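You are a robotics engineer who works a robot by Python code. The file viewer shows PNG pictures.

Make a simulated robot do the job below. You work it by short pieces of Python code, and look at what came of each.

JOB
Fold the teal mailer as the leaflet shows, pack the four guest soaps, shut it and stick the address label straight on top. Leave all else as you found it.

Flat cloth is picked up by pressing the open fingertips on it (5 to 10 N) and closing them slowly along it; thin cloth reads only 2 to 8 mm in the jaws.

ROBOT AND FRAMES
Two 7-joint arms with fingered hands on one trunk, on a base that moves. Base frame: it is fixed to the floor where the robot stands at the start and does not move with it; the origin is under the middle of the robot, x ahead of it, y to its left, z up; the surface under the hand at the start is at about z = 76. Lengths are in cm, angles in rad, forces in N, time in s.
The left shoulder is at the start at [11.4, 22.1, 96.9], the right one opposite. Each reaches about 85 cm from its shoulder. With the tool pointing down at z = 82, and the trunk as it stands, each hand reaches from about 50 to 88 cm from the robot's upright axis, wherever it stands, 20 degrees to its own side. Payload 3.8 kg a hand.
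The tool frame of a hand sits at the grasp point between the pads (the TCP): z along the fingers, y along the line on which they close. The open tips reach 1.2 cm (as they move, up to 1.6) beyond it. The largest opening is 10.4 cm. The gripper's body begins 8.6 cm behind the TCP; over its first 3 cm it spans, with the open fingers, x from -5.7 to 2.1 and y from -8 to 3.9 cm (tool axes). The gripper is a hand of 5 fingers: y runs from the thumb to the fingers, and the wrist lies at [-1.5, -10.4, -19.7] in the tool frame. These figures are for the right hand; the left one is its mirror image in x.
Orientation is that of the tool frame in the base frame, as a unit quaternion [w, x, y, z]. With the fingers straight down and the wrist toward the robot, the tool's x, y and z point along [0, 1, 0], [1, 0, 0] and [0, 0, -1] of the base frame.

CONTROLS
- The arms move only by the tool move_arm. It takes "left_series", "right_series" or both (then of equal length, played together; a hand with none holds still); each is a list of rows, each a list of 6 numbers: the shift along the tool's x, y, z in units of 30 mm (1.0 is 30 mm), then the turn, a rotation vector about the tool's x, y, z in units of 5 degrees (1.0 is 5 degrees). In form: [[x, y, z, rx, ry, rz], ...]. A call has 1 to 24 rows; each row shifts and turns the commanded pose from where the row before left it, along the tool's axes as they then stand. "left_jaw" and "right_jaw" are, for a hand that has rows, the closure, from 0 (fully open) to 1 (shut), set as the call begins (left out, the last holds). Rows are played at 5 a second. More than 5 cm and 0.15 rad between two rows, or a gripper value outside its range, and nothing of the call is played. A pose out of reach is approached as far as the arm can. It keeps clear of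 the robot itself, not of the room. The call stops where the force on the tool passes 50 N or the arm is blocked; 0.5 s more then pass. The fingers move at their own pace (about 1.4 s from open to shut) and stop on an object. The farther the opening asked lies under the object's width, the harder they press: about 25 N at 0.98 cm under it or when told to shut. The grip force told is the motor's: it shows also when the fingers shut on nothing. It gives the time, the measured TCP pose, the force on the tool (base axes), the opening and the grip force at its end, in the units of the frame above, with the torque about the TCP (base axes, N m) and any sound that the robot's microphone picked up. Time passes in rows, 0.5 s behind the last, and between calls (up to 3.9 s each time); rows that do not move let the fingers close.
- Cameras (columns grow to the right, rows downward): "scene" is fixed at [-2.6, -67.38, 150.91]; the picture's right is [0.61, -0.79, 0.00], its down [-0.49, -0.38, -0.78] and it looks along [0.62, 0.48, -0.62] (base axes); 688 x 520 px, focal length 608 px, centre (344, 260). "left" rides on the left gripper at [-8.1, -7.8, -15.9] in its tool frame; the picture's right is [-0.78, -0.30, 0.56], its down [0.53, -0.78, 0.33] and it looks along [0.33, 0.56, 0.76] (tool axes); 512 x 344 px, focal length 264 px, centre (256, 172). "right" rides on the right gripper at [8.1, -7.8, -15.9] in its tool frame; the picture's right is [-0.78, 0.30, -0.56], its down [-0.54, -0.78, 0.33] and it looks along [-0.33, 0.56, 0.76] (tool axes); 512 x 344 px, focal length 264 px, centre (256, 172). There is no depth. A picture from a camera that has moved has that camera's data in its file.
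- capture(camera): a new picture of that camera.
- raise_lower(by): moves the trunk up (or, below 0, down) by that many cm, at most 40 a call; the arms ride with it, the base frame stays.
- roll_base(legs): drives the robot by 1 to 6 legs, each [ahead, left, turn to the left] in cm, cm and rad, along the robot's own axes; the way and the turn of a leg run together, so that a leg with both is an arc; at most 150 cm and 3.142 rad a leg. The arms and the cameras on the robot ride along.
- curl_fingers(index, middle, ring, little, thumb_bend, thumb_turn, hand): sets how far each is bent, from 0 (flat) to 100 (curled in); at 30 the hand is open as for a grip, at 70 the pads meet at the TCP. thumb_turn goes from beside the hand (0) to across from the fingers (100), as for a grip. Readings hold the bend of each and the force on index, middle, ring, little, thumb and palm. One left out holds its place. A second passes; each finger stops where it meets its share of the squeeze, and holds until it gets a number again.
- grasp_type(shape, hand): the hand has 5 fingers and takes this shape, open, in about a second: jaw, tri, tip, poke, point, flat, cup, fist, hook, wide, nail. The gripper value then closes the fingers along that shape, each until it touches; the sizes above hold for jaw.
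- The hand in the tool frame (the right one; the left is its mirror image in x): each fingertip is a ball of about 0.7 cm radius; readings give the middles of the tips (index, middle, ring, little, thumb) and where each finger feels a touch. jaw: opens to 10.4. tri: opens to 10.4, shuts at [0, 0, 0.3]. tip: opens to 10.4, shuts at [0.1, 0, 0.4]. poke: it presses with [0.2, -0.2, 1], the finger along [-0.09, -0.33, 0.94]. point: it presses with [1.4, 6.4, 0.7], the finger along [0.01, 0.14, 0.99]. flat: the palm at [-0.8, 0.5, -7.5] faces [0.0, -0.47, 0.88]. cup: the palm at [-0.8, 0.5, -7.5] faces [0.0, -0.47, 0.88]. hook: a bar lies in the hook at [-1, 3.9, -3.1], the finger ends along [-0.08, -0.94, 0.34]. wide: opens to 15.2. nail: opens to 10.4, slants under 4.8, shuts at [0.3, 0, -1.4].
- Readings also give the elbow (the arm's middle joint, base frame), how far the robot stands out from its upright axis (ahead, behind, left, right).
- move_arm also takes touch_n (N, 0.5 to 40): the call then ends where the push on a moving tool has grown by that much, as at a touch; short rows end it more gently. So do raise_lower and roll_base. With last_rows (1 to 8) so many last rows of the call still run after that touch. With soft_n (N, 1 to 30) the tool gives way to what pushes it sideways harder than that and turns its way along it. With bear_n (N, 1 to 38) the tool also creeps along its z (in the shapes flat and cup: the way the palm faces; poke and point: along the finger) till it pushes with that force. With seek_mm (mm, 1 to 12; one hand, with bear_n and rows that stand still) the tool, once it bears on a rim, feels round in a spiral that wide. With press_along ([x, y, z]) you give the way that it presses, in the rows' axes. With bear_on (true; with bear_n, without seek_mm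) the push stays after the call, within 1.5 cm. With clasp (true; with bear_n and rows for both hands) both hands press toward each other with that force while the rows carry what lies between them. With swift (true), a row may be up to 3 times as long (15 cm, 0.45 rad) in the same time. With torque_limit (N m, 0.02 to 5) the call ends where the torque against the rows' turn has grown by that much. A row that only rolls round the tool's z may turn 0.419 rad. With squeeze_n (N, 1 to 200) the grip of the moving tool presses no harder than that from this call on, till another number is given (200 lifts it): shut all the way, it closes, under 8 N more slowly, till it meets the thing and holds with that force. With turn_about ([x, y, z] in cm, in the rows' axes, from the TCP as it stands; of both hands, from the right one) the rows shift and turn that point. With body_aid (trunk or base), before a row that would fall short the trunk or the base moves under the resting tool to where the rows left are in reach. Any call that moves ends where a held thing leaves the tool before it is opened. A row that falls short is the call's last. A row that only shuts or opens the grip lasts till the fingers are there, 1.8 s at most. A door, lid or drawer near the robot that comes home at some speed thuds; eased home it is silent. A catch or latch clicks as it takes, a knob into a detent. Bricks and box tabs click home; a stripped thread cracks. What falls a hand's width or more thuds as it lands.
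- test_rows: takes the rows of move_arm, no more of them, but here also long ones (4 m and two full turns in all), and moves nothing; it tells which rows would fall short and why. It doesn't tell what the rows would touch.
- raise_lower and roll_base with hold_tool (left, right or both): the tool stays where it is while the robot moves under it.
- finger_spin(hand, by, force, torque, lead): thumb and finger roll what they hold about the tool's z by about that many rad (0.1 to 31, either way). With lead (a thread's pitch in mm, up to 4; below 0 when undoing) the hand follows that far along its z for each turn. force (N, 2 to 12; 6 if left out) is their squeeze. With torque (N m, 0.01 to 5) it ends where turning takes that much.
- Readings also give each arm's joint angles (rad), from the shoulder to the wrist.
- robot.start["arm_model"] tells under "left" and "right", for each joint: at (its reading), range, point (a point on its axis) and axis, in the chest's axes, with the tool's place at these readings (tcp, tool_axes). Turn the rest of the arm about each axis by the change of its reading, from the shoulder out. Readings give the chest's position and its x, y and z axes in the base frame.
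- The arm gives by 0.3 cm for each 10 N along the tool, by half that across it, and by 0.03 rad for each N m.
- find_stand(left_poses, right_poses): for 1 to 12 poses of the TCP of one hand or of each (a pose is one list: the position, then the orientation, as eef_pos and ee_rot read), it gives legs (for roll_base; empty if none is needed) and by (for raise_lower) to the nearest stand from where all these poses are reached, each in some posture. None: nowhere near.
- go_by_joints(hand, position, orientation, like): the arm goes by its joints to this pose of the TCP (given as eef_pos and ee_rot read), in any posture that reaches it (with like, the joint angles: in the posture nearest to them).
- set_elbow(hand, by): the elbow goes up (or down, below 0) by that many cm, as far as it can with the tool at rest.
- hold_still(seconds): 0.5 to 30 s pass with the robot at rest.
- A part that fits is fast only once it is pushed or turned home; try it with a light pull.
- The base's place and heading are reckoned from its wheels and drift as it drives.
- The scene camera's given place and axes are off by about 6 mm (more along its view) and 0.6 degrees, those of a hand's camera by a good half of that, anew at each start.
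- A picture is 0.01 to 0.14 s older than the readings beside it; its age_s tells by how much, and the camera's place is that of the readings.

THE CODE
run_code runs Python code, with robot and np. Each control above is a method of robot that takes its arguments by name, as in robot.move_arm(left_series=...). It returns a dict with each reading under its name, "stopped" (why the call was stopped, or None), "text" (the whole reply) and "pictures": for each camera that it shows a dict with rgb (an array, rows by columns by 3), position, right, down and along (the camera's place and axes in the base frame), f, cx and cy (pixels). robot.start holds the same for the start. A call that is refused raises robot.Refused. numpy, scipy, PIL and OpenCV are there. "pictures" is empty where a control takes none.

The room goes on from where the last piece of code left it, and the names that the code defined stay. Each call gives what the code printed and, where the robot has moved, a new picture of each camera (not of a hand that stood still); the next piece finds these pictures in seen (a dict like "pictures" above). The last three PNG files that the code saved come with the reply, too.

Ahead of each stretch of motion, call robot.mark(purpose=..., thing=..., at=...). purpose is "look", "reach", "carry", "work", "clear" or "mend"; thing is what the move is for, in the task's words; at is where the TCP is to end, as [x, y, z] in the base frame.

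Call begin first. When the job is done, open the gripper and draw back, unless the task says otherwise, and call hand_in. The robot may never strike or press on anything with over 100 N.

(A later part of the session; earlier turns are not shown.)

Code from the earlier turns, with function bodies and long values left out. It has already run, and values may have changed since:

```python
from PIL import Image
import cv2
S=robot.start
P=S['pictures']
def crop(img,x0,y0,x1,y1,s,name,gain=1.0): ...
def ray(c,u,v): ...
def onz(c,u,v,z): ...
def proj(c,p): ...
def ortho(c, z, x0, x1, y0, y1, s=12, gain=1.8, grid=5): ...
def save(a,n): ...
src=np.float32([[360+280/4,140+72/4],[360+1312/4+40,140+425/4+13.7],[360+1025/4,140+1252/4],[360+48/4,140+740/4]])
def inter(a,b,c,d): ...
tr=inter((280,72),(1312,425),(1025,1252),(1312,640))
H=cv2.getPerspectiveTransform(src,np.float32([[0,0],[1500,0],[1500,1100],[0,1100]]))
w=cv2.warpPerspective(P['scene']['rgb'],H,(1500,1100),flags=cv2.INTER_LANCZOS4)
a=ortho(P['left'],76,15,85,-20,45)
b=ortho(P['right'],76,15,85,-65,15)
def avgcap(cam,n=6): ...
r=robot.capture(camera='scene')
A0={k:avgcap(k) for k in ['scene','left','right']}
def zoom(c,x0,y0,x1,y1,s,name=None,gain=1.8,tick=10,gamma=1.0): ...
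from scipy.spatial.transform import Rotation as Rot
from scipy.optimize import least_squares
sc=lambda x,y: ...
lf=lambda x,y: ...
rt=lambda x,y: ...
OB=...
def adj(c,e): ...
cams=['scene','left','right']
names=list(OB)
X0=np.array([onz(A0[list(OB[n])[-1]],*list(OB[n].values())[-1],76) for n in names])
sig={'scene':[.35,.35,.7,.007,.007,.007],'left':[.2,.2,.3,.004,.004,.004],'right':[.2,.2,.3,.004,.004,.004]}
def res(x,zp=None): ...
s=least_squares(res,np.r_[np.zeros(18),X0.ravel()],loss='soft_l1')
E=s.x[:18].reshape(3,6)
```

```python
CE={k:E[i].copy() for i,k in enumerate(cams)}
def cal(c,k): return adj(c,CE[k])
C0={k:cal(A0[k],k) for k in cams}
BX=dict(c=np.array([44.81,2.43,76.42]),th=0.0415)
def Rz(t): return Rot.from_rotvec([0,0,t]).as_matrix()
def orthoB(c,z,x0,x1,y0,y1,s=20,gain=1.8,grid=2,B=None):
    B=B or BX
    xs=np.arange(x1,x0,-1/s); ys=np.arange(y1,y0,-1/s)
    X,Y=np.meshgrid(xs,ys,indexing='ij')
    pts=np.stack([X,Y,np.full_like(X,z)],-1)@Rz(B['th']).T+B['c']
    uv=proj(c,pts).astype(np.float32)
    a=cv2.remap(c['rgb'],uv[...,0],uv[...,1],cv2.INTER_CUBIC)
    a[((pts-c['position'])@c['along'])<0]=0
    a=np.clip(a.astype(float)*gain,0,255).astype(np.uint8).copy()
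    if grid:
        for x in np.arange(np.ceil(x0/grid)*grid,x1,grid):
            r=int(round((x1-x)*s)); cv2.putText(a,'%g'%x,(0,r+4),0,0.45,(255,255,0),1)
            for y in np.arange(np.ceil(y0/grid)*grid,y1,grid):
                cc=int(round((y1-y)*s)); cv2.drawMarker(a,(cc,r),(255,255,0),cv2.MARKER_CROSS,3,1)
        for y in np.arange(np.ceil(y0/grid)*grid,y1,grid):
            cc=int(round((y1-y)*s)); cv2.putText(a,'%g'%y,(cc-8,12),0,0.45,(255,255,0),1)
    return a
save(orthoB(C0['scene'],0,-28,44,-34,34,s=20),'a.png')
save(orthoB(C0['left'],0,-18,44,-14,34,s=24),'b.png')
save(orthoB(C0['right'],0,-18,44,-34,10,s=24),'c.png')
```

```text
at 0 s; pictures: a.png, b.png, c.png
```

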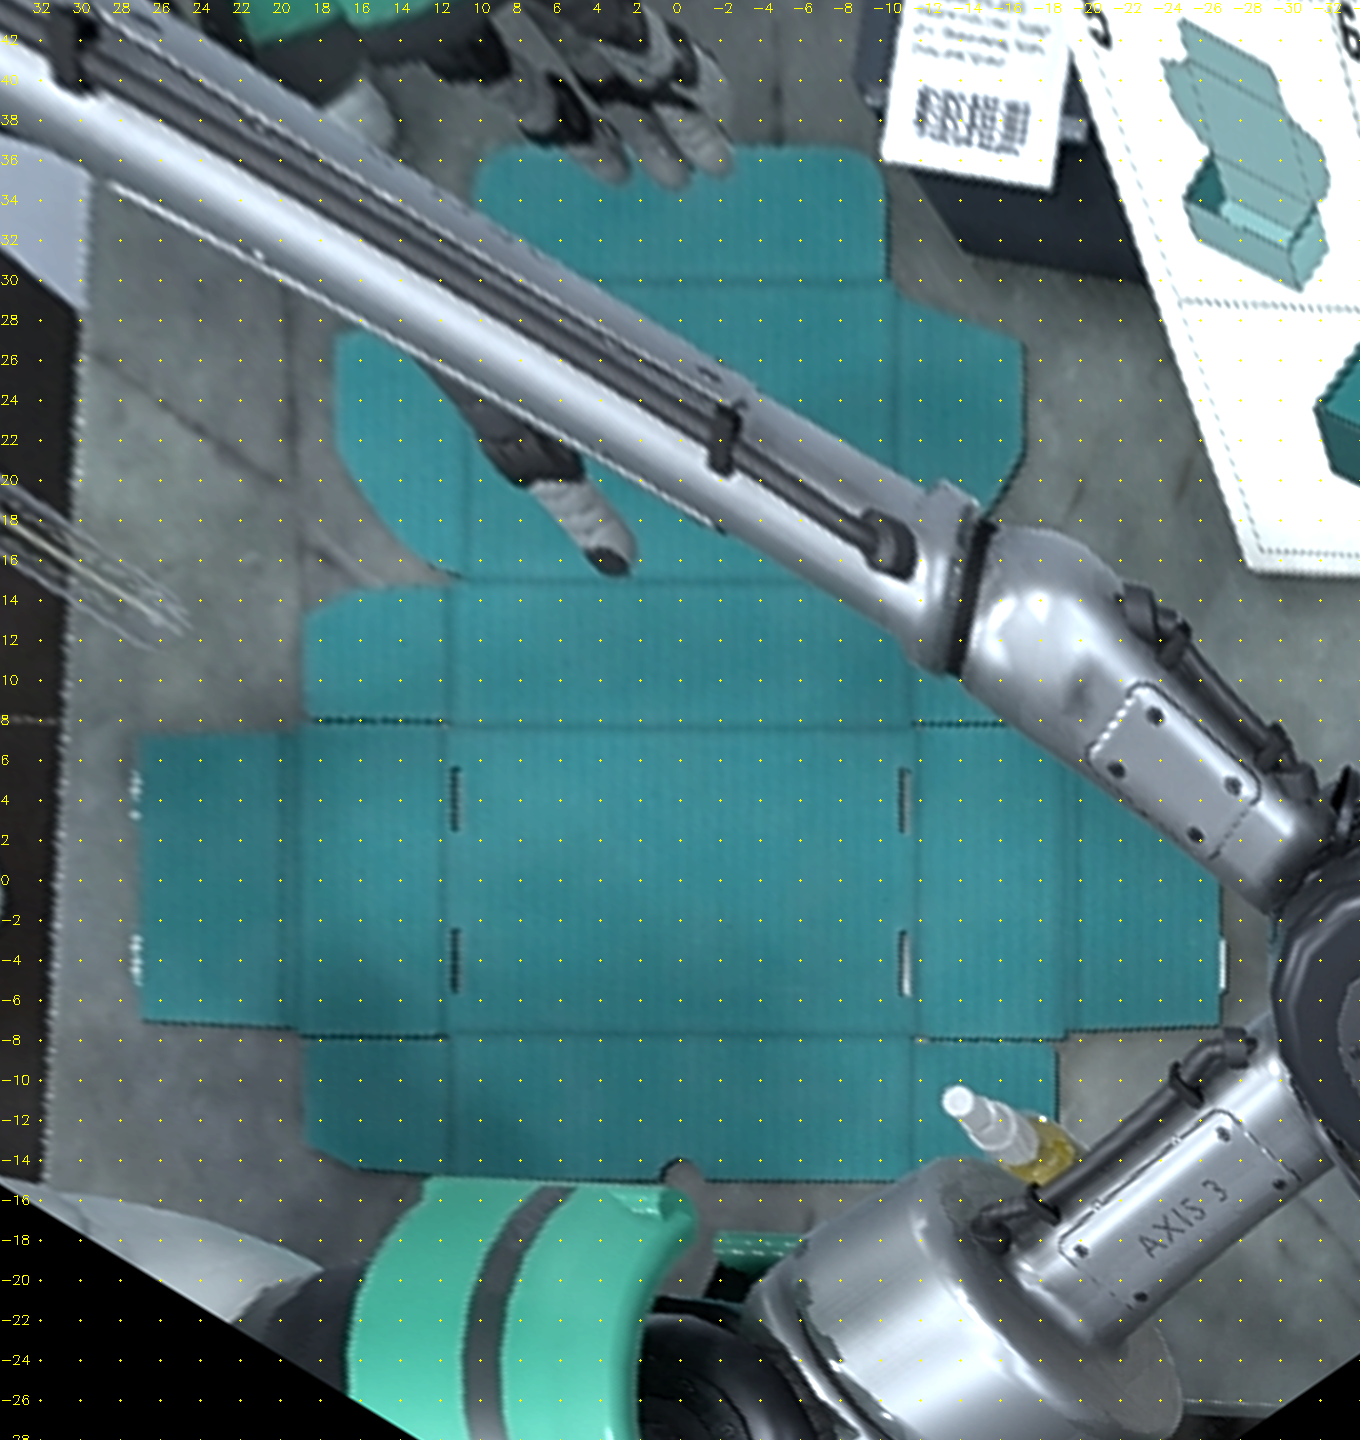

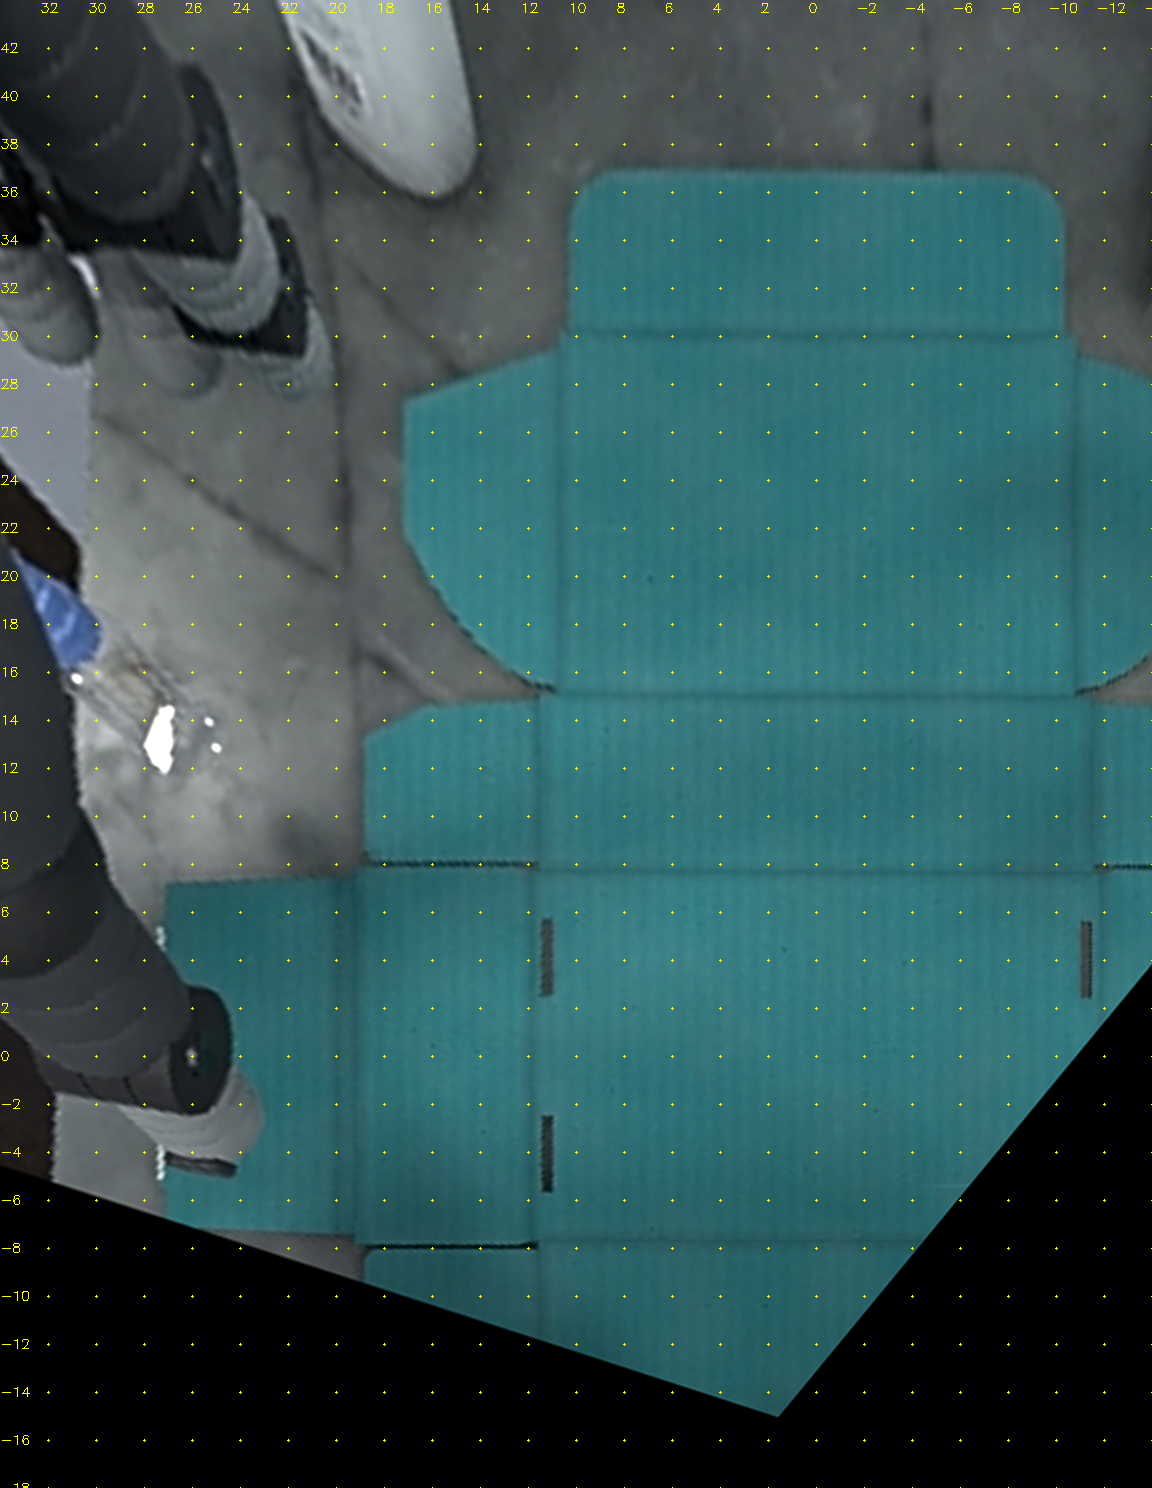

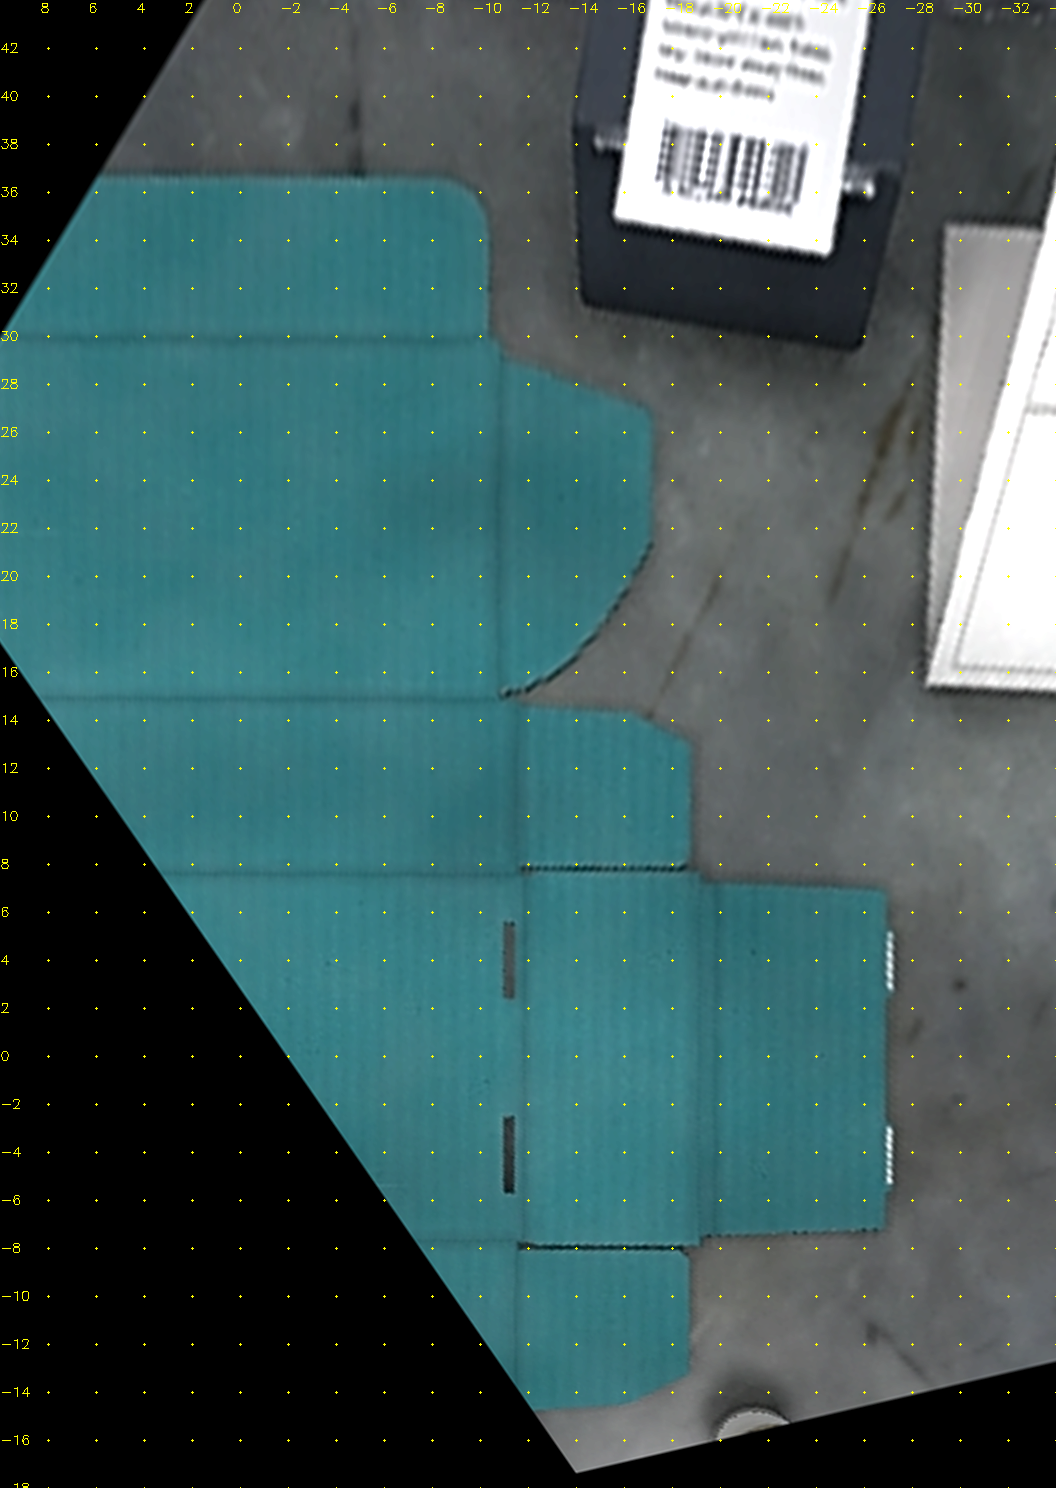

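```python
AM=S['arm_model']
def q2R(q): return Rot.from_quat([q[1],q[2],q[3],q[0]]).as_matrix()
def R2q(R):
    q=Rot.from_matrix(R).as_quat(); return [float(q[3]),float(q[0]),float(q[1]),float(q[2])]
def rv(v): return Rot.from_rotvec(v).as_matrix()
def rod(a,t):
    K=np.array([[0,-a[2],a[1]],[a[2],0,-a[0]],[-a[1],a[0],0]]); return np.eye(3)+np.sin(t)*K+(1-np.cos(t))*K@K
_AM={h:dict(ax=[np.array(a)/np.linalg.norm(a) for a in AM[h]['axis']],pt=np.array(AM[h]['point']),at=np.array(AM[h]['at']),rg=np.array(AM[h]['range']),tcp=np.array(AM[h]['tcp']),Rt=Rot.from_matrix(np.array(AM[h]['tool_axes']).T).as_matrix()) for h in AM}
def fk(h,q,ch):
    m=_AM[h]; R=np.array(ch[1]); t=np.array(ch[0],float); pts=[];axs=[]
    for i in range(7):
        pts.append(R@m['pt'][i]+t); axs.append(R@m['ax'][i])
        Ri=rod(m['ax'][i],q[i]-m['at'][i]); t=t+R@(m['pt'][i]-Ri@m['pt'][i]); R=R@Ri
    return R@m['tcp']+t,R@m['Rt'],np.array(pts),np.array(axs)
def chest(r): return (np.array(r['chest position']),np.array(r['chest axes']).T)
def ik(h,p,R,ch,q0,it=80):
    m=_AM[h]; q=np.array(q0,float); mid=m['rg'].mean(1); half=(m['rg'][:,1]-m['rg'][:,0])/2
    for k in range(it):
        pp,RR,pts,axs=fk(h,q,ch)
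        e=np.r_[(p-pp)/20,Rot.from_matrix(R@RR.T).as_rotvec()]
        J=np.vstack([np.cross(axs,pp-pts).T/20,axs.T])
        Ji=J.T@np.linalg.inv(J@J.T+1e-3*np.eye(6))
        n=-0.15*((q-mid)/half)**5*(k<it-15)
        dq=Ji@e+(np.eye(7)-Ji@J)@n
        dq*=min(1,0.3/np.abs(dq).max()) if np.abs(dq).max()>0 else 1
        q=np.clip(q+dq,m['rg'][:,0],m['rg'][:,1])
    pp,RR,pts,axs=fk(h,q,ch)
    err=np.linalg.norm(p-pp)+20*np.linalg.norm(Rot.from_matrix(R@RR.T).as_rotvec())
    return q,err,np.min(np.minimum(q-m['rg'][:,0],m['rg'][:,1]-q)),pts
RD=np.array([[0,1,0],[1,0,0],[0,0,-1.]]).T
d2r=np.pi/180
def ori(yaw=0,pitch=0,roll=0):
    # yaw about up; pitch>0: fingers swing toward tool +y; roll>0: fingers swing toward tool +x
    return Rz(yaw*d2r)@RD@rv([-pitch*d2r,0,0])@rv([0,roll*d2r,0])
print(fk('left',S['left_joint angles'],chest(S))[:3])
T={'front':('right',[31,0,77],ori(0)),'front30':('right',[31,0,77],ori(0,30)),'front-20':('right',[31,0,77],ori(0,-20)),'hold':('left',[45,10,77],ori(-60,10)),'back':('right',[62,-12,77],ori(0)),'back45':('right',[62,-12,77],ori(60,10)),
'side':('right',[45,-24,77],ori(90)),'side2':('right',[45,-5,86],ori(90)),'side3':('right',[45,-5,79],ori(90,-25)),'sideL':('left',[45,29,77],ori(-90)),'lid':('right',[55,0,106],ori(0,30)),'soap':('right',[38,-52,78],ori(0)),'label':('right',[78,-16,83],ori(0,60))}
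for dx,dz in [(0,0),(0,20),(0,30),(-10,10),(-10,20),(-10,30),(-20,10),(-20,20),(-20,30)]:
    ch=(chest(S)[0]+[dx,0,dz],chest(S)[1]); o=[]
    for n,(h,p,R) in T.items():
        q,err,mg,pts=ik(h,np.array(p,float),R,ch,S[h+'_joint angles']); o.append('%s %s'%(n,'X' if err>0.3 else '%.2f'%mg))
    print(dx,dz,' | '.join(o))
print(robot.find_stand(right_poses=[list(map(float,p))+R2q(R) for n,(h,p,R) in T.items() if h=='right' and n not in('label','lid')],left_poses=[list(map(float,p))+R2q(R) for n,(h,p,R) in T.items() if h=='left']))
```

```text
(array([ 44.12,  13.41, 103.55]), array([[-0.,  1., -0.],
       [ 1.,  0.,  0.],
       [ 0., -0., -1.]]), array([[ 11.48,  15.29,  97.01],
       [ 11.48,  22.19,  97.01],
       [ 17.24,  28.59,  98.62],
       [ 31.87,  41.91, 104.56],
       [ 34.  ,  33.91, 111.66],
       [ 33.71,  14.88, 123.3 ],
       [ 37.01,  14.89, 118.89]]))
0 0 front X | front30 X | front-20 0.05 | hold 0.11 | back 0.61 | back45 0.80 | side 0.46 | side2 0.44 | side3 0.52 | sideL 0.53 | lid 0.32 | soap 0.31 | label 0.86
0 20 front 0.19 | front30 0.36 | front-20 0.25 | hold 0.40 | back 0.83 | back45 1.06 | side 0.67 | side2 0.46 | side3 0.64 | sideL 0.75 | lid 0.26 | soap 0.58 | label 0.77
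0 30 front 0.48 | front30 0.72 | front-20 0.50 | hold 0.69 | back 0.96 | back45 0.98 | side 0.93 | side2 0.64 | side3 0.82 | sideL 0.98 | lid 0.31 | soap X | label 0.19
-10 10 front 0.17 | front30 0.16 | front-20 0.35 | hold 0.57 | back 0.87 | back45 0.92 | side 0.71 | side2 0.72 | side3 0.61 | sideL 0.65 | lid 0.49 | soap 0.65 | label 0.69
-10 20 front 0.35 | front30 0.43 | front-20 0.49 | hold 0.75 | back 0.85 | back45 0.77 | side 0.82 | side2 0.84 | side3 0.71 | sideL 0.76 | lid 0.51 | soap 0.80 | label X
-10 30 front 0.63 | front30 0.77 | front-20 0.64 | hold 1.04 | back 0.68 | back45 X | side 0.88 | side2 0.96 | side3 0.74 | sideL 0.81 | lid 0.60 | soap 1.00 | label X
-20 10 front 0.45 | front30 0.34 | front-20 0.56 | hold 1.02 | back 0.46 | back45 X | side 0.56 | side2 0.62 | side3 0.57 | sideL 0.50 | lid 0.70 | soap 0.98 | label X
-20 20 front 0.57 | front30 0.59 | front-20 0.63 | hold 1.04 | back X | back45 X | side 0.64 | side2 0.73 | side3 0.54 | sideL 0.54 | lid 0.75 | soap 1.13 | label X
-20 30 front 0.78 | front30 0.77 | front-20 0.75 | hold 0.84 | back X | back45 X | side X | side2 0.67 | side3 X | sideL X | lid 0.73 | soap 1.05 | label X
{'stopped': None, 'text': 'legs: []\nby: 20.0', 'legs': [], 'by': 20.0, 'pictures': {}}
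at 0 s; pictures: scene
```

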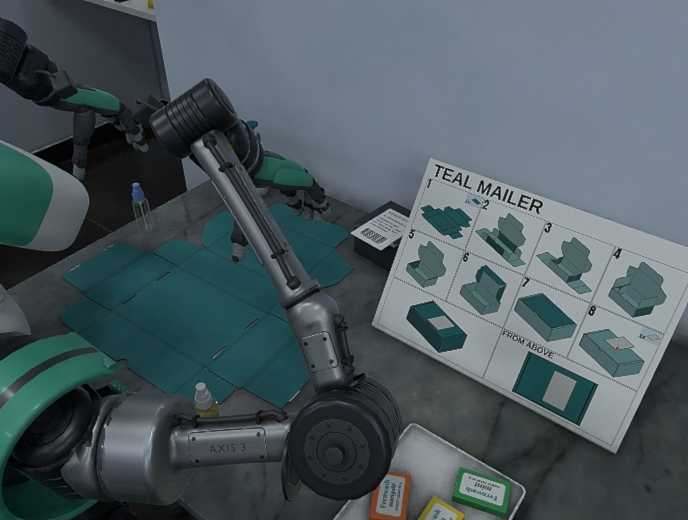

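```python
robot.mark(purpose='reach',thing='teal mailer',at=[43,-22,129])
L=robot.raise_lower(by=24)
print(L['text'])
```

```text
t: 3.8
left_eef_pos: [44.15, 13.31, 127.27]
left_ee_rot: [0.002, 0.706, 0.708, 0.001]
left_ft_force: [1.2, 1.0, -0.4]
left_torque: [0.03, 0.0, 0.01]
left_finger_gap: 10.38
left_gripper_force: 0.2
left_shape: jaw
left_bend: [30.0, 30.0, 30.0, 30.0, 30.0, 97.0]
left_finger forces: [0.0, 0.0, 0.1, 0.0, 0.1, 0.0]
left_fingertips: [[-0.56, 5.86, 0.27], [1.06, 5.91, 0.43], [2.87, 6.03, 0.0], [4.31, 5.7, -1.91], [0.08, -5.92, 0.22]]
left_joint angles: [1.616, 0.689, -0.827, 1.974, 1.19, -1.997, 1.012]
left_elbow: [26.39, 38.94, 126.04]
right_eef_pos: [42.99, -22.25, 129.46]
right_ee_rot: [0.003, 0.707, 0.707, 0.001]
right_ft_force: [-0.6, 0.3, 0.1]
right_torque: [0.05, 0.0, 0.02]
right_finger_gap: 10.37
right_gripper_force: 0.0
right_shape: jaw
right_bend: [30.0, 30.0, 30.0, 30.0, 30.0, 97.0]
right_finger forces: [0.1, 0.0, 0.0, 0.0, 0.1, 0.0]
right_fingertips: [[0.57, 5.85, 0.4], [-1.14, 5.9, 0.4], [-2.84, 5.98, -0.06], [-4.32, 5.66, -1.87], [0.05, -5.91, 0.19]]
right_joint angles: [1.573, 0.909, -0.677, 1.986, 1.288, -1.995, 0.826]
right_elbow: [22.2, -43.88, 125.33]
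trunk travel left (down, up): [-31.5, 14.1]
robot x, y, heading: [0.07, 0.06, -0.001]
stands out: [51.8, 31.6, 46.7, 52.0]
chest position: [-1.36, 0.04, 124.29]
chest axes: [[0.9985, 0.0, -0.0555], [0.0, 1.0, 0.0001], [0.0555, -0.0001, 0.9985]]
at 4 s; pictures: scene, right, left
```

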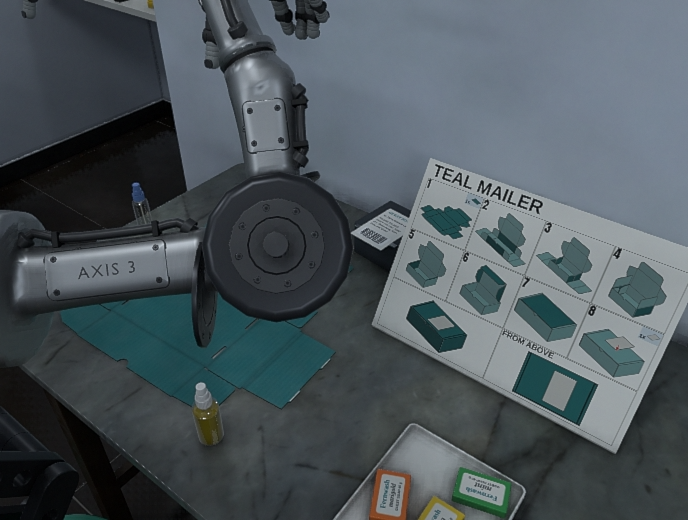

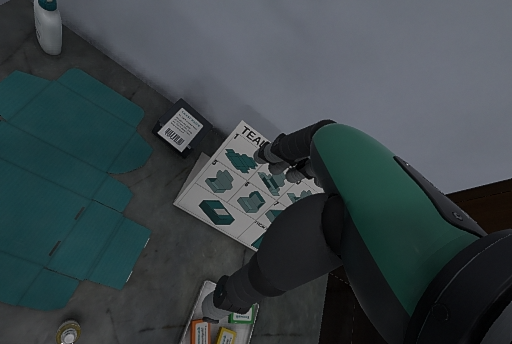

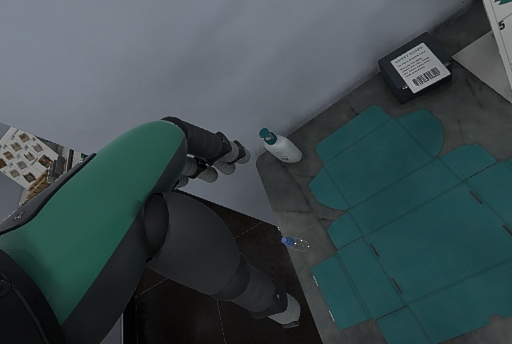

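```python
from scipy.spatial.transform import Slerp
from scipy.interpolate import PchipInterpolator
ST=dict(L)
PIC={}
def upd(r):
    global ST
    ST.update({k:v for k,v in r.items() if k not in('pictures',)})
    for k,v in r.get('pictures',{}).items(): PIC[k]=cal(v,k)
    return r
def pose(h): return np.array(ST[h+'_eef_pos'],float),q2R(ST[h+'_ee_rot'])
def W(p,B=None):
    B=B or BX; return B['c']+Rz(B['th'])@np.array(p,float)
def Binv(p,B=None):
    B=B or BX; return (np.array(p,float)-B['c'])@Rz(B['th'])
def OB_(yaw=0,pitch=0,roll=0): return Rz(BX['th'])@ori(yaw,pitch,roll)
def at(pb,R,tip=(0,0,0)): return (W(pb)-R@np.array(tip,float),R)
def torows(start,ps):
    p,R=start; rows=[]
    for p2,R2 in ps:
        rows.append([float(x) for x in np.r_[R.T@(p2-p)/3,Rot.from_matrix(R.T@R2).as_rotvec()/(5*d2r)]]); p,R=p2,R2
    return rows
def dense(start,wps,v,w):
    ps=[start]+list(wps)
    d=[0]
    for a,b in zip(ps[:-1],ps[1:]):
        d.append(d[-1]+max(np.linalg.norm(a[0]-b[0])/v,np.linalg.norm(Rot.from_matrix(a[1].T@b[1]).as_rotvec())/w,1e-3))
    d=np.array(d); f=PchipInterpolator(d,np.array([p for p,R in ps])); g=Slerp(d,Rot.from_matrix([R for p,R in ps]))
    return d[-1],lambda s:(f(s*d[-1]),g(min(s,1)*d[-1]).as_matrix())
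def plan(v=3.5,w=0.11,n=None,ease=True,**hw):
    D={h:dense(pose(h),x,v,w) for h,x in hw.items() if x is not None}
    N=n or max(1,int(np.ceil(max(d for d,f in D.values())*(1.0)+(1 if ease else 0))))
    while True:
        if ease and N>2:
            st=np.ones(N); st[0]=st[-1]=0.5; s=np.cumsum(st)/st.sum()
        else: s=np.arange(1,N+1)/N
        out={h:[f(x) for x in s] for h,(d,f) in D.items()}
        ok=all(np.linalg.norm(r[:3])*3<4.9 and np.linalg.norm(r[3:])*5*d2r<0.147 for h in out for r in torows(pose(h),out[h]))
        if ok: return out
        N+=1
def brief(r=None,hs=('left','right')):
    print('t',ST['t'],'stopped:',ST.get('stopped'))
    for h in hs:
        p,R=pose(h); print(' ',h,'B',Binv(p),'F',ST[h+'_ft_force'],'T',ST[h+'_torque'],'gap',ST[h+'_finger_gap'],'ff',ST[h+'_finger forces'],'q',np.round(ST[h+'_joint angles'],2).tolist())
    if r is not None:
        ex=[l for l in r['text'].split('\n') if not any(l.startswith(k) for k in ('t:','left_eef','left_ee_','left_ft','left_torque','left_finger','left_grip','left_shape','left_bend','left_joint','left_elbow','right_eef','right_ee_','right_ft','right_torque','right_finger','right_grip','right_shape','right_bend','right_joint','right_elbow','trunk tr','robot x','stands out','chest '))]
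        if ex: print('  ',ex)
def test(pl):
    rows={h:torows(pose(h),pl[h]) for h in pl}; N=len(next(iter(rows.values())))
    if N>24:
        idx=np.unique(np.linspace(0,N-1,24).round().astype(int)); rows={h:torows(pose(h),[pl[h][i] for i in idx]) for h in pl}
    r=robot.test_rows(**{h+'_series':x for h,x in rows.items()}); print('test',N,'rows:',r['text']); return r
def play(pl,quiet=False,tail=0,**kw):
    rows={h:torows(pose(h),pl[h])+[[0.]*6]*tail for h in pl}; N=len(next(iter(rows.values())))
    nc=int(np.ceil(N/24)); m=int(np.ceil(N/nc))
    for i in range(0,N,m):
        r=upd(robot.move_arm(**{h+'_series':x[i:i+m] for h,x in rows.items()},**kw))
        if r['stopped']: break
    if not quiet: brief(r,tuple(pl))
    return r
def mark(purpose,thing,p): robot.mark(purpose=purpose,thing=thing,at=[round(float(x),1) for x in p])
def tips(h):
    p,R=pose(h); return Binv(np.array(ST[h+'_fingertips'])@R.T+p)
mark('reach','teal mailer front wall',W([-14,-4,3]))
r=upd(robot.grasp_type(shape='nail',hand='right'))
r=upd(robot.grasp_type(shape='poke',hand='left'))
print(r['text'])
ch=chest(ST)
for n,(h,p,R) in T.items():
    q,err,mg,pts=ik(h,np.array(p,float),R,ch,ST[h+'_joint angles']); print(n,round(err,2),round(mg,2),q)
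```

```text
t: 6.4
left_eef_pos: [44.12, 13.37, 127.46]
left_ee_rot: [0.002, 0.707, 0.707, 0.003]
left_ft_force: [-0.6, -1.0, -0.3]
left_torque: [-0.05, 0.0, 0.0]
left_finger_gap: 0.0
left_gripper_force: 0.2
left_shape: poke
left_bend: [71.0, 90.0, 93.0, 93.0, 100.0, 87.0]
left_finger forces: [0.0, 0.0, 0.1, 0.0, 0.0, 0.1]
left_fingertips: [[-0.24, -0.33, 0.19], [0.9, -0.32, -4.2], [2.53, -0.72, -5.25], [3.84, -0.91, -5.63], [-1.43, 0.3, -3.6]]
left_joint angles: [1.618, 0.689, -0.827, 1.972, 1.19, -1.998, 1.012]
left_elbow: [26.45, 39.04, 125.93]
right_eef_pos: [42.78, -22.28, 129.61]
right_ee_rot: [0.002, 0.707, 0.707, 0.002]
right_ft_force: [0.5, -0.8, -0.1]
right_torque: [-0.02, -0.02, 0.01]
right_finger_gap: 9.75
right_gripper_force: 0.1
right_shape: nail
right_bend: [31.0, 93.0, 95.0, 96.0, 30.0, 97.0]
right_finger forces: [0.1, 0.0, 0.1, 0.0, 0.0, 0.1]
right_fingertips: [[0.02, 5.85, 0.19], [-0.88, -0.43, -4.73], [-2.47, -0.77, -5.48], [-3.56, -0.95, -6.09], [-0.06, -5.98, 0.25]]
right_joint angles: [1.576, 0.909, -0.677, 1.984, 1.288, -1.997, 0.824]
right_elbow: [22.1, -44.0, 125.59]
trunk travel left (down, up): [-31.5, 14.1]
robot x, y, heading: [0.07, 0.06, -0.001]
stands out: [49.6, 31.6, 46.7, 52.0]
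chest position: [-1.44, -0.09, 124.33]
chest axes: [[0.9985, 0.0, -0.0549], [0.0, 1.0, 0.0], [0.0549, 0.0, 0.9985]]
front 0.0 0.52 [ 0.36  0.48 -1.31  1.99 -0.21 -1.45  1.36]
front30 0.0 0.66 [ 0.    0.43 -1.24  1.86 -1.11 -1.23  1.59]
front-20 0.0 0.55 [ 0.74  0.48 -1.46  1.89  0.44 -1.46  1.41]
hold 0.0 0.9 [ 0.67  0.84 -1.19  1.61  1.4  -0.48 -0.62]
back 0.0 0.75 [ 0.89  0.35 -1.14  1.03  0.43 -0.84  0.84]
back45 0.0 0.47 [ 0.93  0.22 -0.72  0.5   1.55 -0.88 -1.36]
side 0.0 0.82 [ 0.61  0.79 -0.82  1.28  1.64 -1.19 -1.48]
side2 0.0 0.88 [ 0.85  0.62 -1.06  1.57  1.45 -1.13 -0.9 ]
side3 0.0 0.76 [ 0.99  0.39 -1.35  1.35  1.14 -1.25 -0.66]
sideL 0.0 0.77 [ 0.62  0.84 -0.81  1.19  1.71 -1.24 -1.61]
lid 0.0 0.53 [ 1.11  0.45 -1.24  1.94  0.03 -1.48  1.27]
soap 0.0 0.94 [ 0.45  1.55 -1.2   1.57  1.37 -0.12  0.2 ]
label 8.79 0.21 [ 0.97  0.14 -1.21  0.39 -1.72 -0.71  2.8 ]
at 7 s; pictures: scene, right, left
```

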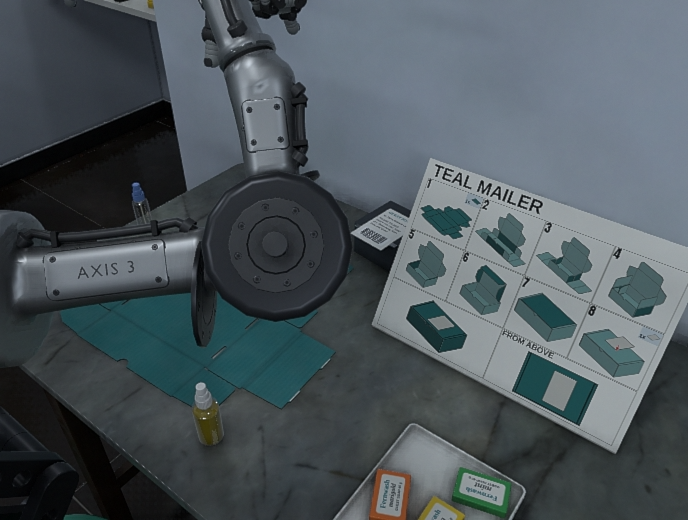

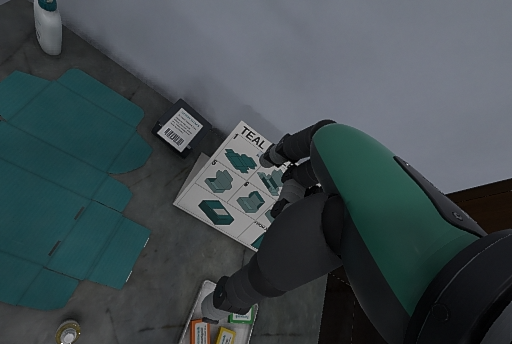

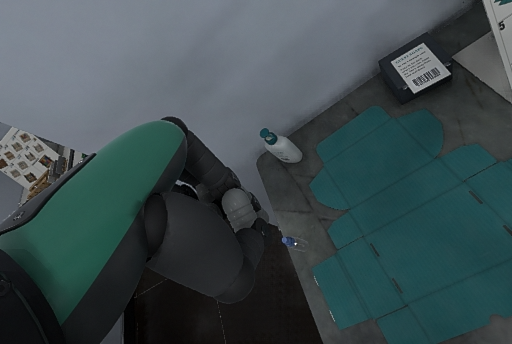

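```python
PK={'left':np.array([-0.24,-0.33,0.19]),'right':np.array([0.24,-0.33,0.19])}
RL=OB_(-90,10); RR=OB_(0,10)
pl=plan(v=4.2,w=0.12,left=[at([1,10,16],OB_(-75,10),PK['left']),at([1,8,2.2],RL,PK['left'])],right=[at([-12,-9,18],RR),at([-14.5,-4.5,3],RR)])
t=test(pl)
```

```text
test 15 rows: right hand would fall short: row 6, 7, 8, 9, 10, 11, 12, 13, 14, 15 (row 6: joint 4 at its end (1 is at the shoulder); short by 2.5 cm and 0.017 rad; another posture of the arm reaches the last pose; with body_aid the robot looks for a place from which the rows are in reach)
left fingertips at the last pose, as now bent (base frame): [[45.1, 10.0, 78.6], [46.2, 11.3, 83.4], [47.8, 11.8, 84.2], [49.0, 12.1, 84.8], [44.7, 11.0, 82.9]]
right fingertips at the last pose, as now bent (base frame): [[36.0, -2.4, 80.3], [29.1, -3.6, 84.1], [28.8, -5.3, 84.8], [28.5, -6.4, 85.4], [24.4, -2.9, 78.3]]
at 9 s; pictures: scene
```

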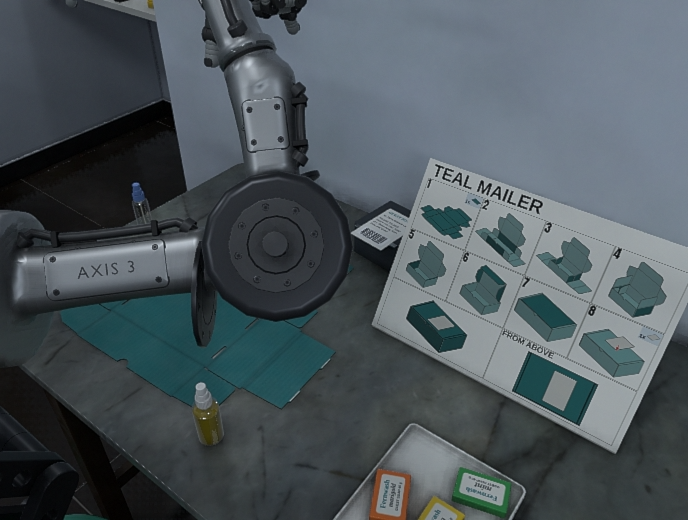

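```python
pl=plan(v=4.2,w=0.12,left=[at([2,10,16],OB_(-75,10),PK['left']),at([1,8,2.2],RL,PK['left'])],right=[at([-1,-17,32],OB_(8,0)),at([-6,-10,15],OB_(5,4)),at([-14.5,-4.5,3],RR)])
t=test(pl)
def ok(t): return 'fall short' not in t['text']
if ok(t):
    mark('reach','teal mailer front wall',pl['right'][-1][0])
    r=play(pl,right_jaw=0.58)
    print(ST['right_fingertips'],ST['right_bend'],tips('right'),tips('left'))
```

```text
test 15 rows: every row is in reach
left fingertips at the last pose, as now bent (base frame): [[45.1, 10.0, 78.6], [46.2, 11.3, 83.4], [47.8, 11.8, 84.2], [49.0, 12.1, 84.8], [44.7, 11.1, 82.9]]
right fingertips at the last pose, as now bent (base frame): [[36.0, -2.4, 80.3], [29.1, -3.6, 84.1], [28.8, -5.2, 84.8], [28.5, -6.3, 85.4], [24.4, -2.9, 78.3]]
t 14.4 stopped: None
  left B [0.77 7.61 2.4 ] F [0.0, 0.5, -0.1] T [-0.03, -0.03, -0.01] gap 0.0 ff [0.0, 0.1, 0.0, 0.0, 0.1, 0.1] q [0.67, 0.67, -0.97, 1.37, 1.71, -1.0, -1.3]
  right B [-14.79  -4.47   3.13] F [-0.1, 0.0, 0.4] T [-0.02, -0.02, 0.01] gap 4.29 ff [0.0, 0.1, 0.0, 0.0, 0.0, 0.1] q [0.59, 0.64, -1.62, 2.14, -0.31, -1.48, 1.6]
   ["left joints allow a turn about the tool's z of: [2.094, -3.316]", "right joints allow a turn about the tool's z of: [1.222, -1.745]"]
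[[0.11, 2.92, -1.42], [-0.88, -0.43, -4.73], [-2.59, -0.71, -5.58], [-3.67, -0.86, -6.22], [0.09, -3.03, -1.5]] [63.0, 93.0, 95.0, 96.0, 40.0, 100.0] [[-12.14  -4.37   5.02]
 [-16.    -5.36   7.72]
 [-16.42  -7.07   8.51]
 [-16.68  -8.15   9.11]
 [-18.03  -4.37   4.11]] [[0.52 7.62 2.12]
 [1.8  8.88 7.03]
 [3.27 9.24 7.59]
 [4.55 9.49 8.38]
 [0.2  8.56 6.37]]
at 14 s; pictures: scene, right, left
```

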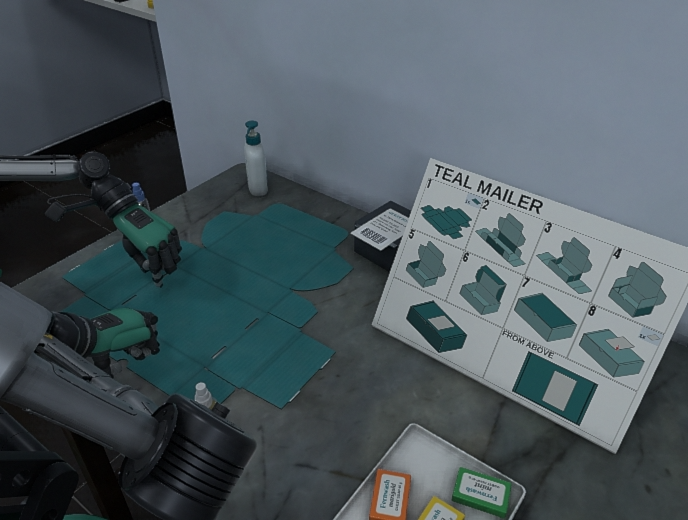

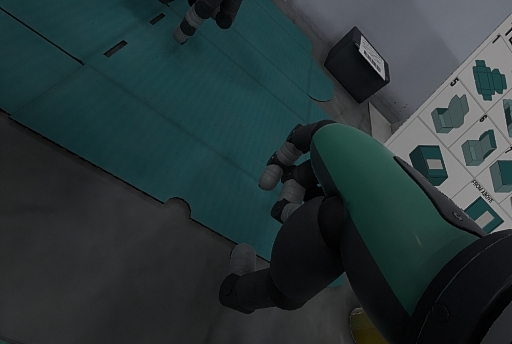

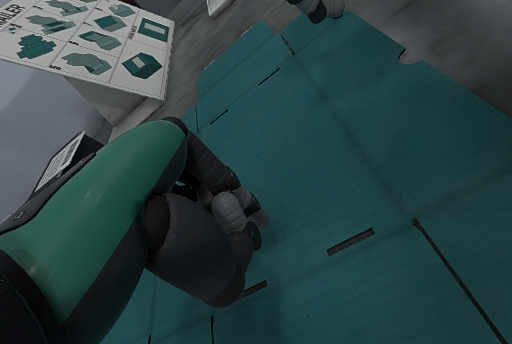

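```python
# box model for overlays
def boxmodel(a=None):
    a=dict(a or {}); g=lambda k:a.get(k,0)*d2r
    out={}
    def T(R,t): M=np.eye(4); M[:3,:3]=R; M[:3,3]=t; return M
    def hinge(pt,ax,ang): R=rv(np.array(ax,float)*ang); pt=np.array(pt,float); return T(R,pt-R@pt)
    def put(n,M,poly): q=np.array([[x,y,0,1] for x,y in poly])@M.T; out[n]=q[:,:3]
    I=np.eye(4)
    put('base',I,[(-7.65,-11.8),(7.65,-11.8),(7.65,11.8),(-7.65,11.8)])
    F=hinge([-7.65,0,0],[0,1,0],g('F')); Bk=hinge([7.65,0,0],[0,-1,0],g('B'))
    put('F',F,[(-7.65,-11.5),(-15,-11.5),(-15,11.5),(-7.65,11.5)]); put('B',Bk,[(7.65,-11.5),(15,-11.5),(15,11.5),(7.65,11.5)])
    Ld=Bk@hinge([15,0,0],[0,-1,0],g('lid')); put('lid',Ld,[(15,-10.8),(30,-10.8),(30,10.8),(15,10.8)])
    put('tuck',Ld@hinge([30,0,0],[0,-1,0],g('tuck')),[(30,-10.3),(35.3,-10.3),(36.4,-9.8),(36.8,-8.6),(36.8,8.6),(36.4,9.8),(35.3,10.3),(30,10.3)])
    for s,n in((1,'L'),(-1,'R')):
        for sx,M,m in((-1,F,'F'),(1,Bk,'B')):
            put('e'+m+n,M@hinge([0,11.5*s,0],[s,0,0],g('e'+m+n)),[(sx*x,s*y) for x,y in[(8.05,11.5),(8.05,18.8),(13.2,18.8),(14.5,16.2),(14.75,11.5)]])
        put('w'+n,Ld@hinge([0,10.8*s,0],[s,0,0],g('w'+n)),[(x,s*y) for x,y in[(15.2,10.8),(15.6,12.0),(17.2,14.1),(19.2,15.9),(21.5,17.2),(27.1,17.2),(29.3,10.8)]])
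        O=hinge([0,11.8*s,0],[s,0,0],g('o'+n)); put('o'+n,O,[(-7.8,11.8*s),(-7.8,19.1*s),(7.8,19.1*s),(7.8,11.8*s)])
        Sp=O@hinge([0,19.1*s,0],[s,0,0],g('s'+n)); In=Sp@hinge([0,19.8*s,0],[s,0,0],g('i'+n))
        put('i'+n,In,[(-7.45,19.8*s),(-7.15,27*s),(7.15,27*s),(7.45,19.8*s)])
        for sx in(-1,1): put('slot%s%d'%(n,sx),I,[(2.5*sx,11*s),(5.6*sx,11*s),(5.6*sx,11.45*s),(2.5*sx,11.45*s)])
    return out
ANG={}
def view(k,a=None,s=2.5,box=None,gain=1.3,gamma=0.7,model=True,pts=None,c=None,B=None,only=None):
    c=c or PIC[k]; H,Wd=c['rgb'].shape[:2]; x0,y0,x1,y1=box or (0,0,Wd,H)
    im=zoom(c,x0,y0,x1,y1,s,None,gain,10 if s>=4 else 20,gamma)
    if model:
        for n,poly in boxmodel(ANG if a is None else a).items():
            if only and n not in only: continue
            Pw=np.array([W(p,B) for p in poly])
            for i in range(len(Pw)):
                seg=np.linspace(Pw[i],Pw[(i+1)%len(Pw)],25); okk=(seg-c['position'])@c['along']>1
                for uv in (proj(c,seg[okk])-[x0,y0])*s:
                    if abs(uv).max()<5000: cv2.circle(im,(int(round(uv[0])),int(round(uv[1]))),1,(255,60,60),-1)
    for p in (pts if pts is not None else []):
        uv=(proj(c,W(p))-[x0,y0])*s; cv2.drawMarker(im,(int(uv[0]),int(uv[1])),(255,255,0),cv2.MARKER_CROSS,10,1)
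    return im
for k in ('left','right','scene'): PIC[k]=cal(avgcap(k,4),k)
save(view('right',pts=list(tips('right'))+[tips('left')[0]]),'a.png')
save(view('left',pts=list(tips('right'))+[tips('left')[0]]),'b.png')
save(np.hstack([view('right',box=(200,130,320,320),s=6,model=False,gain=1.6),view('right',box=(150,0,270,190),s=6,model=False,gain=1.6)]),'c.png')
```

```text
at 14 s; pictures: a.png, b.png, c.png
```

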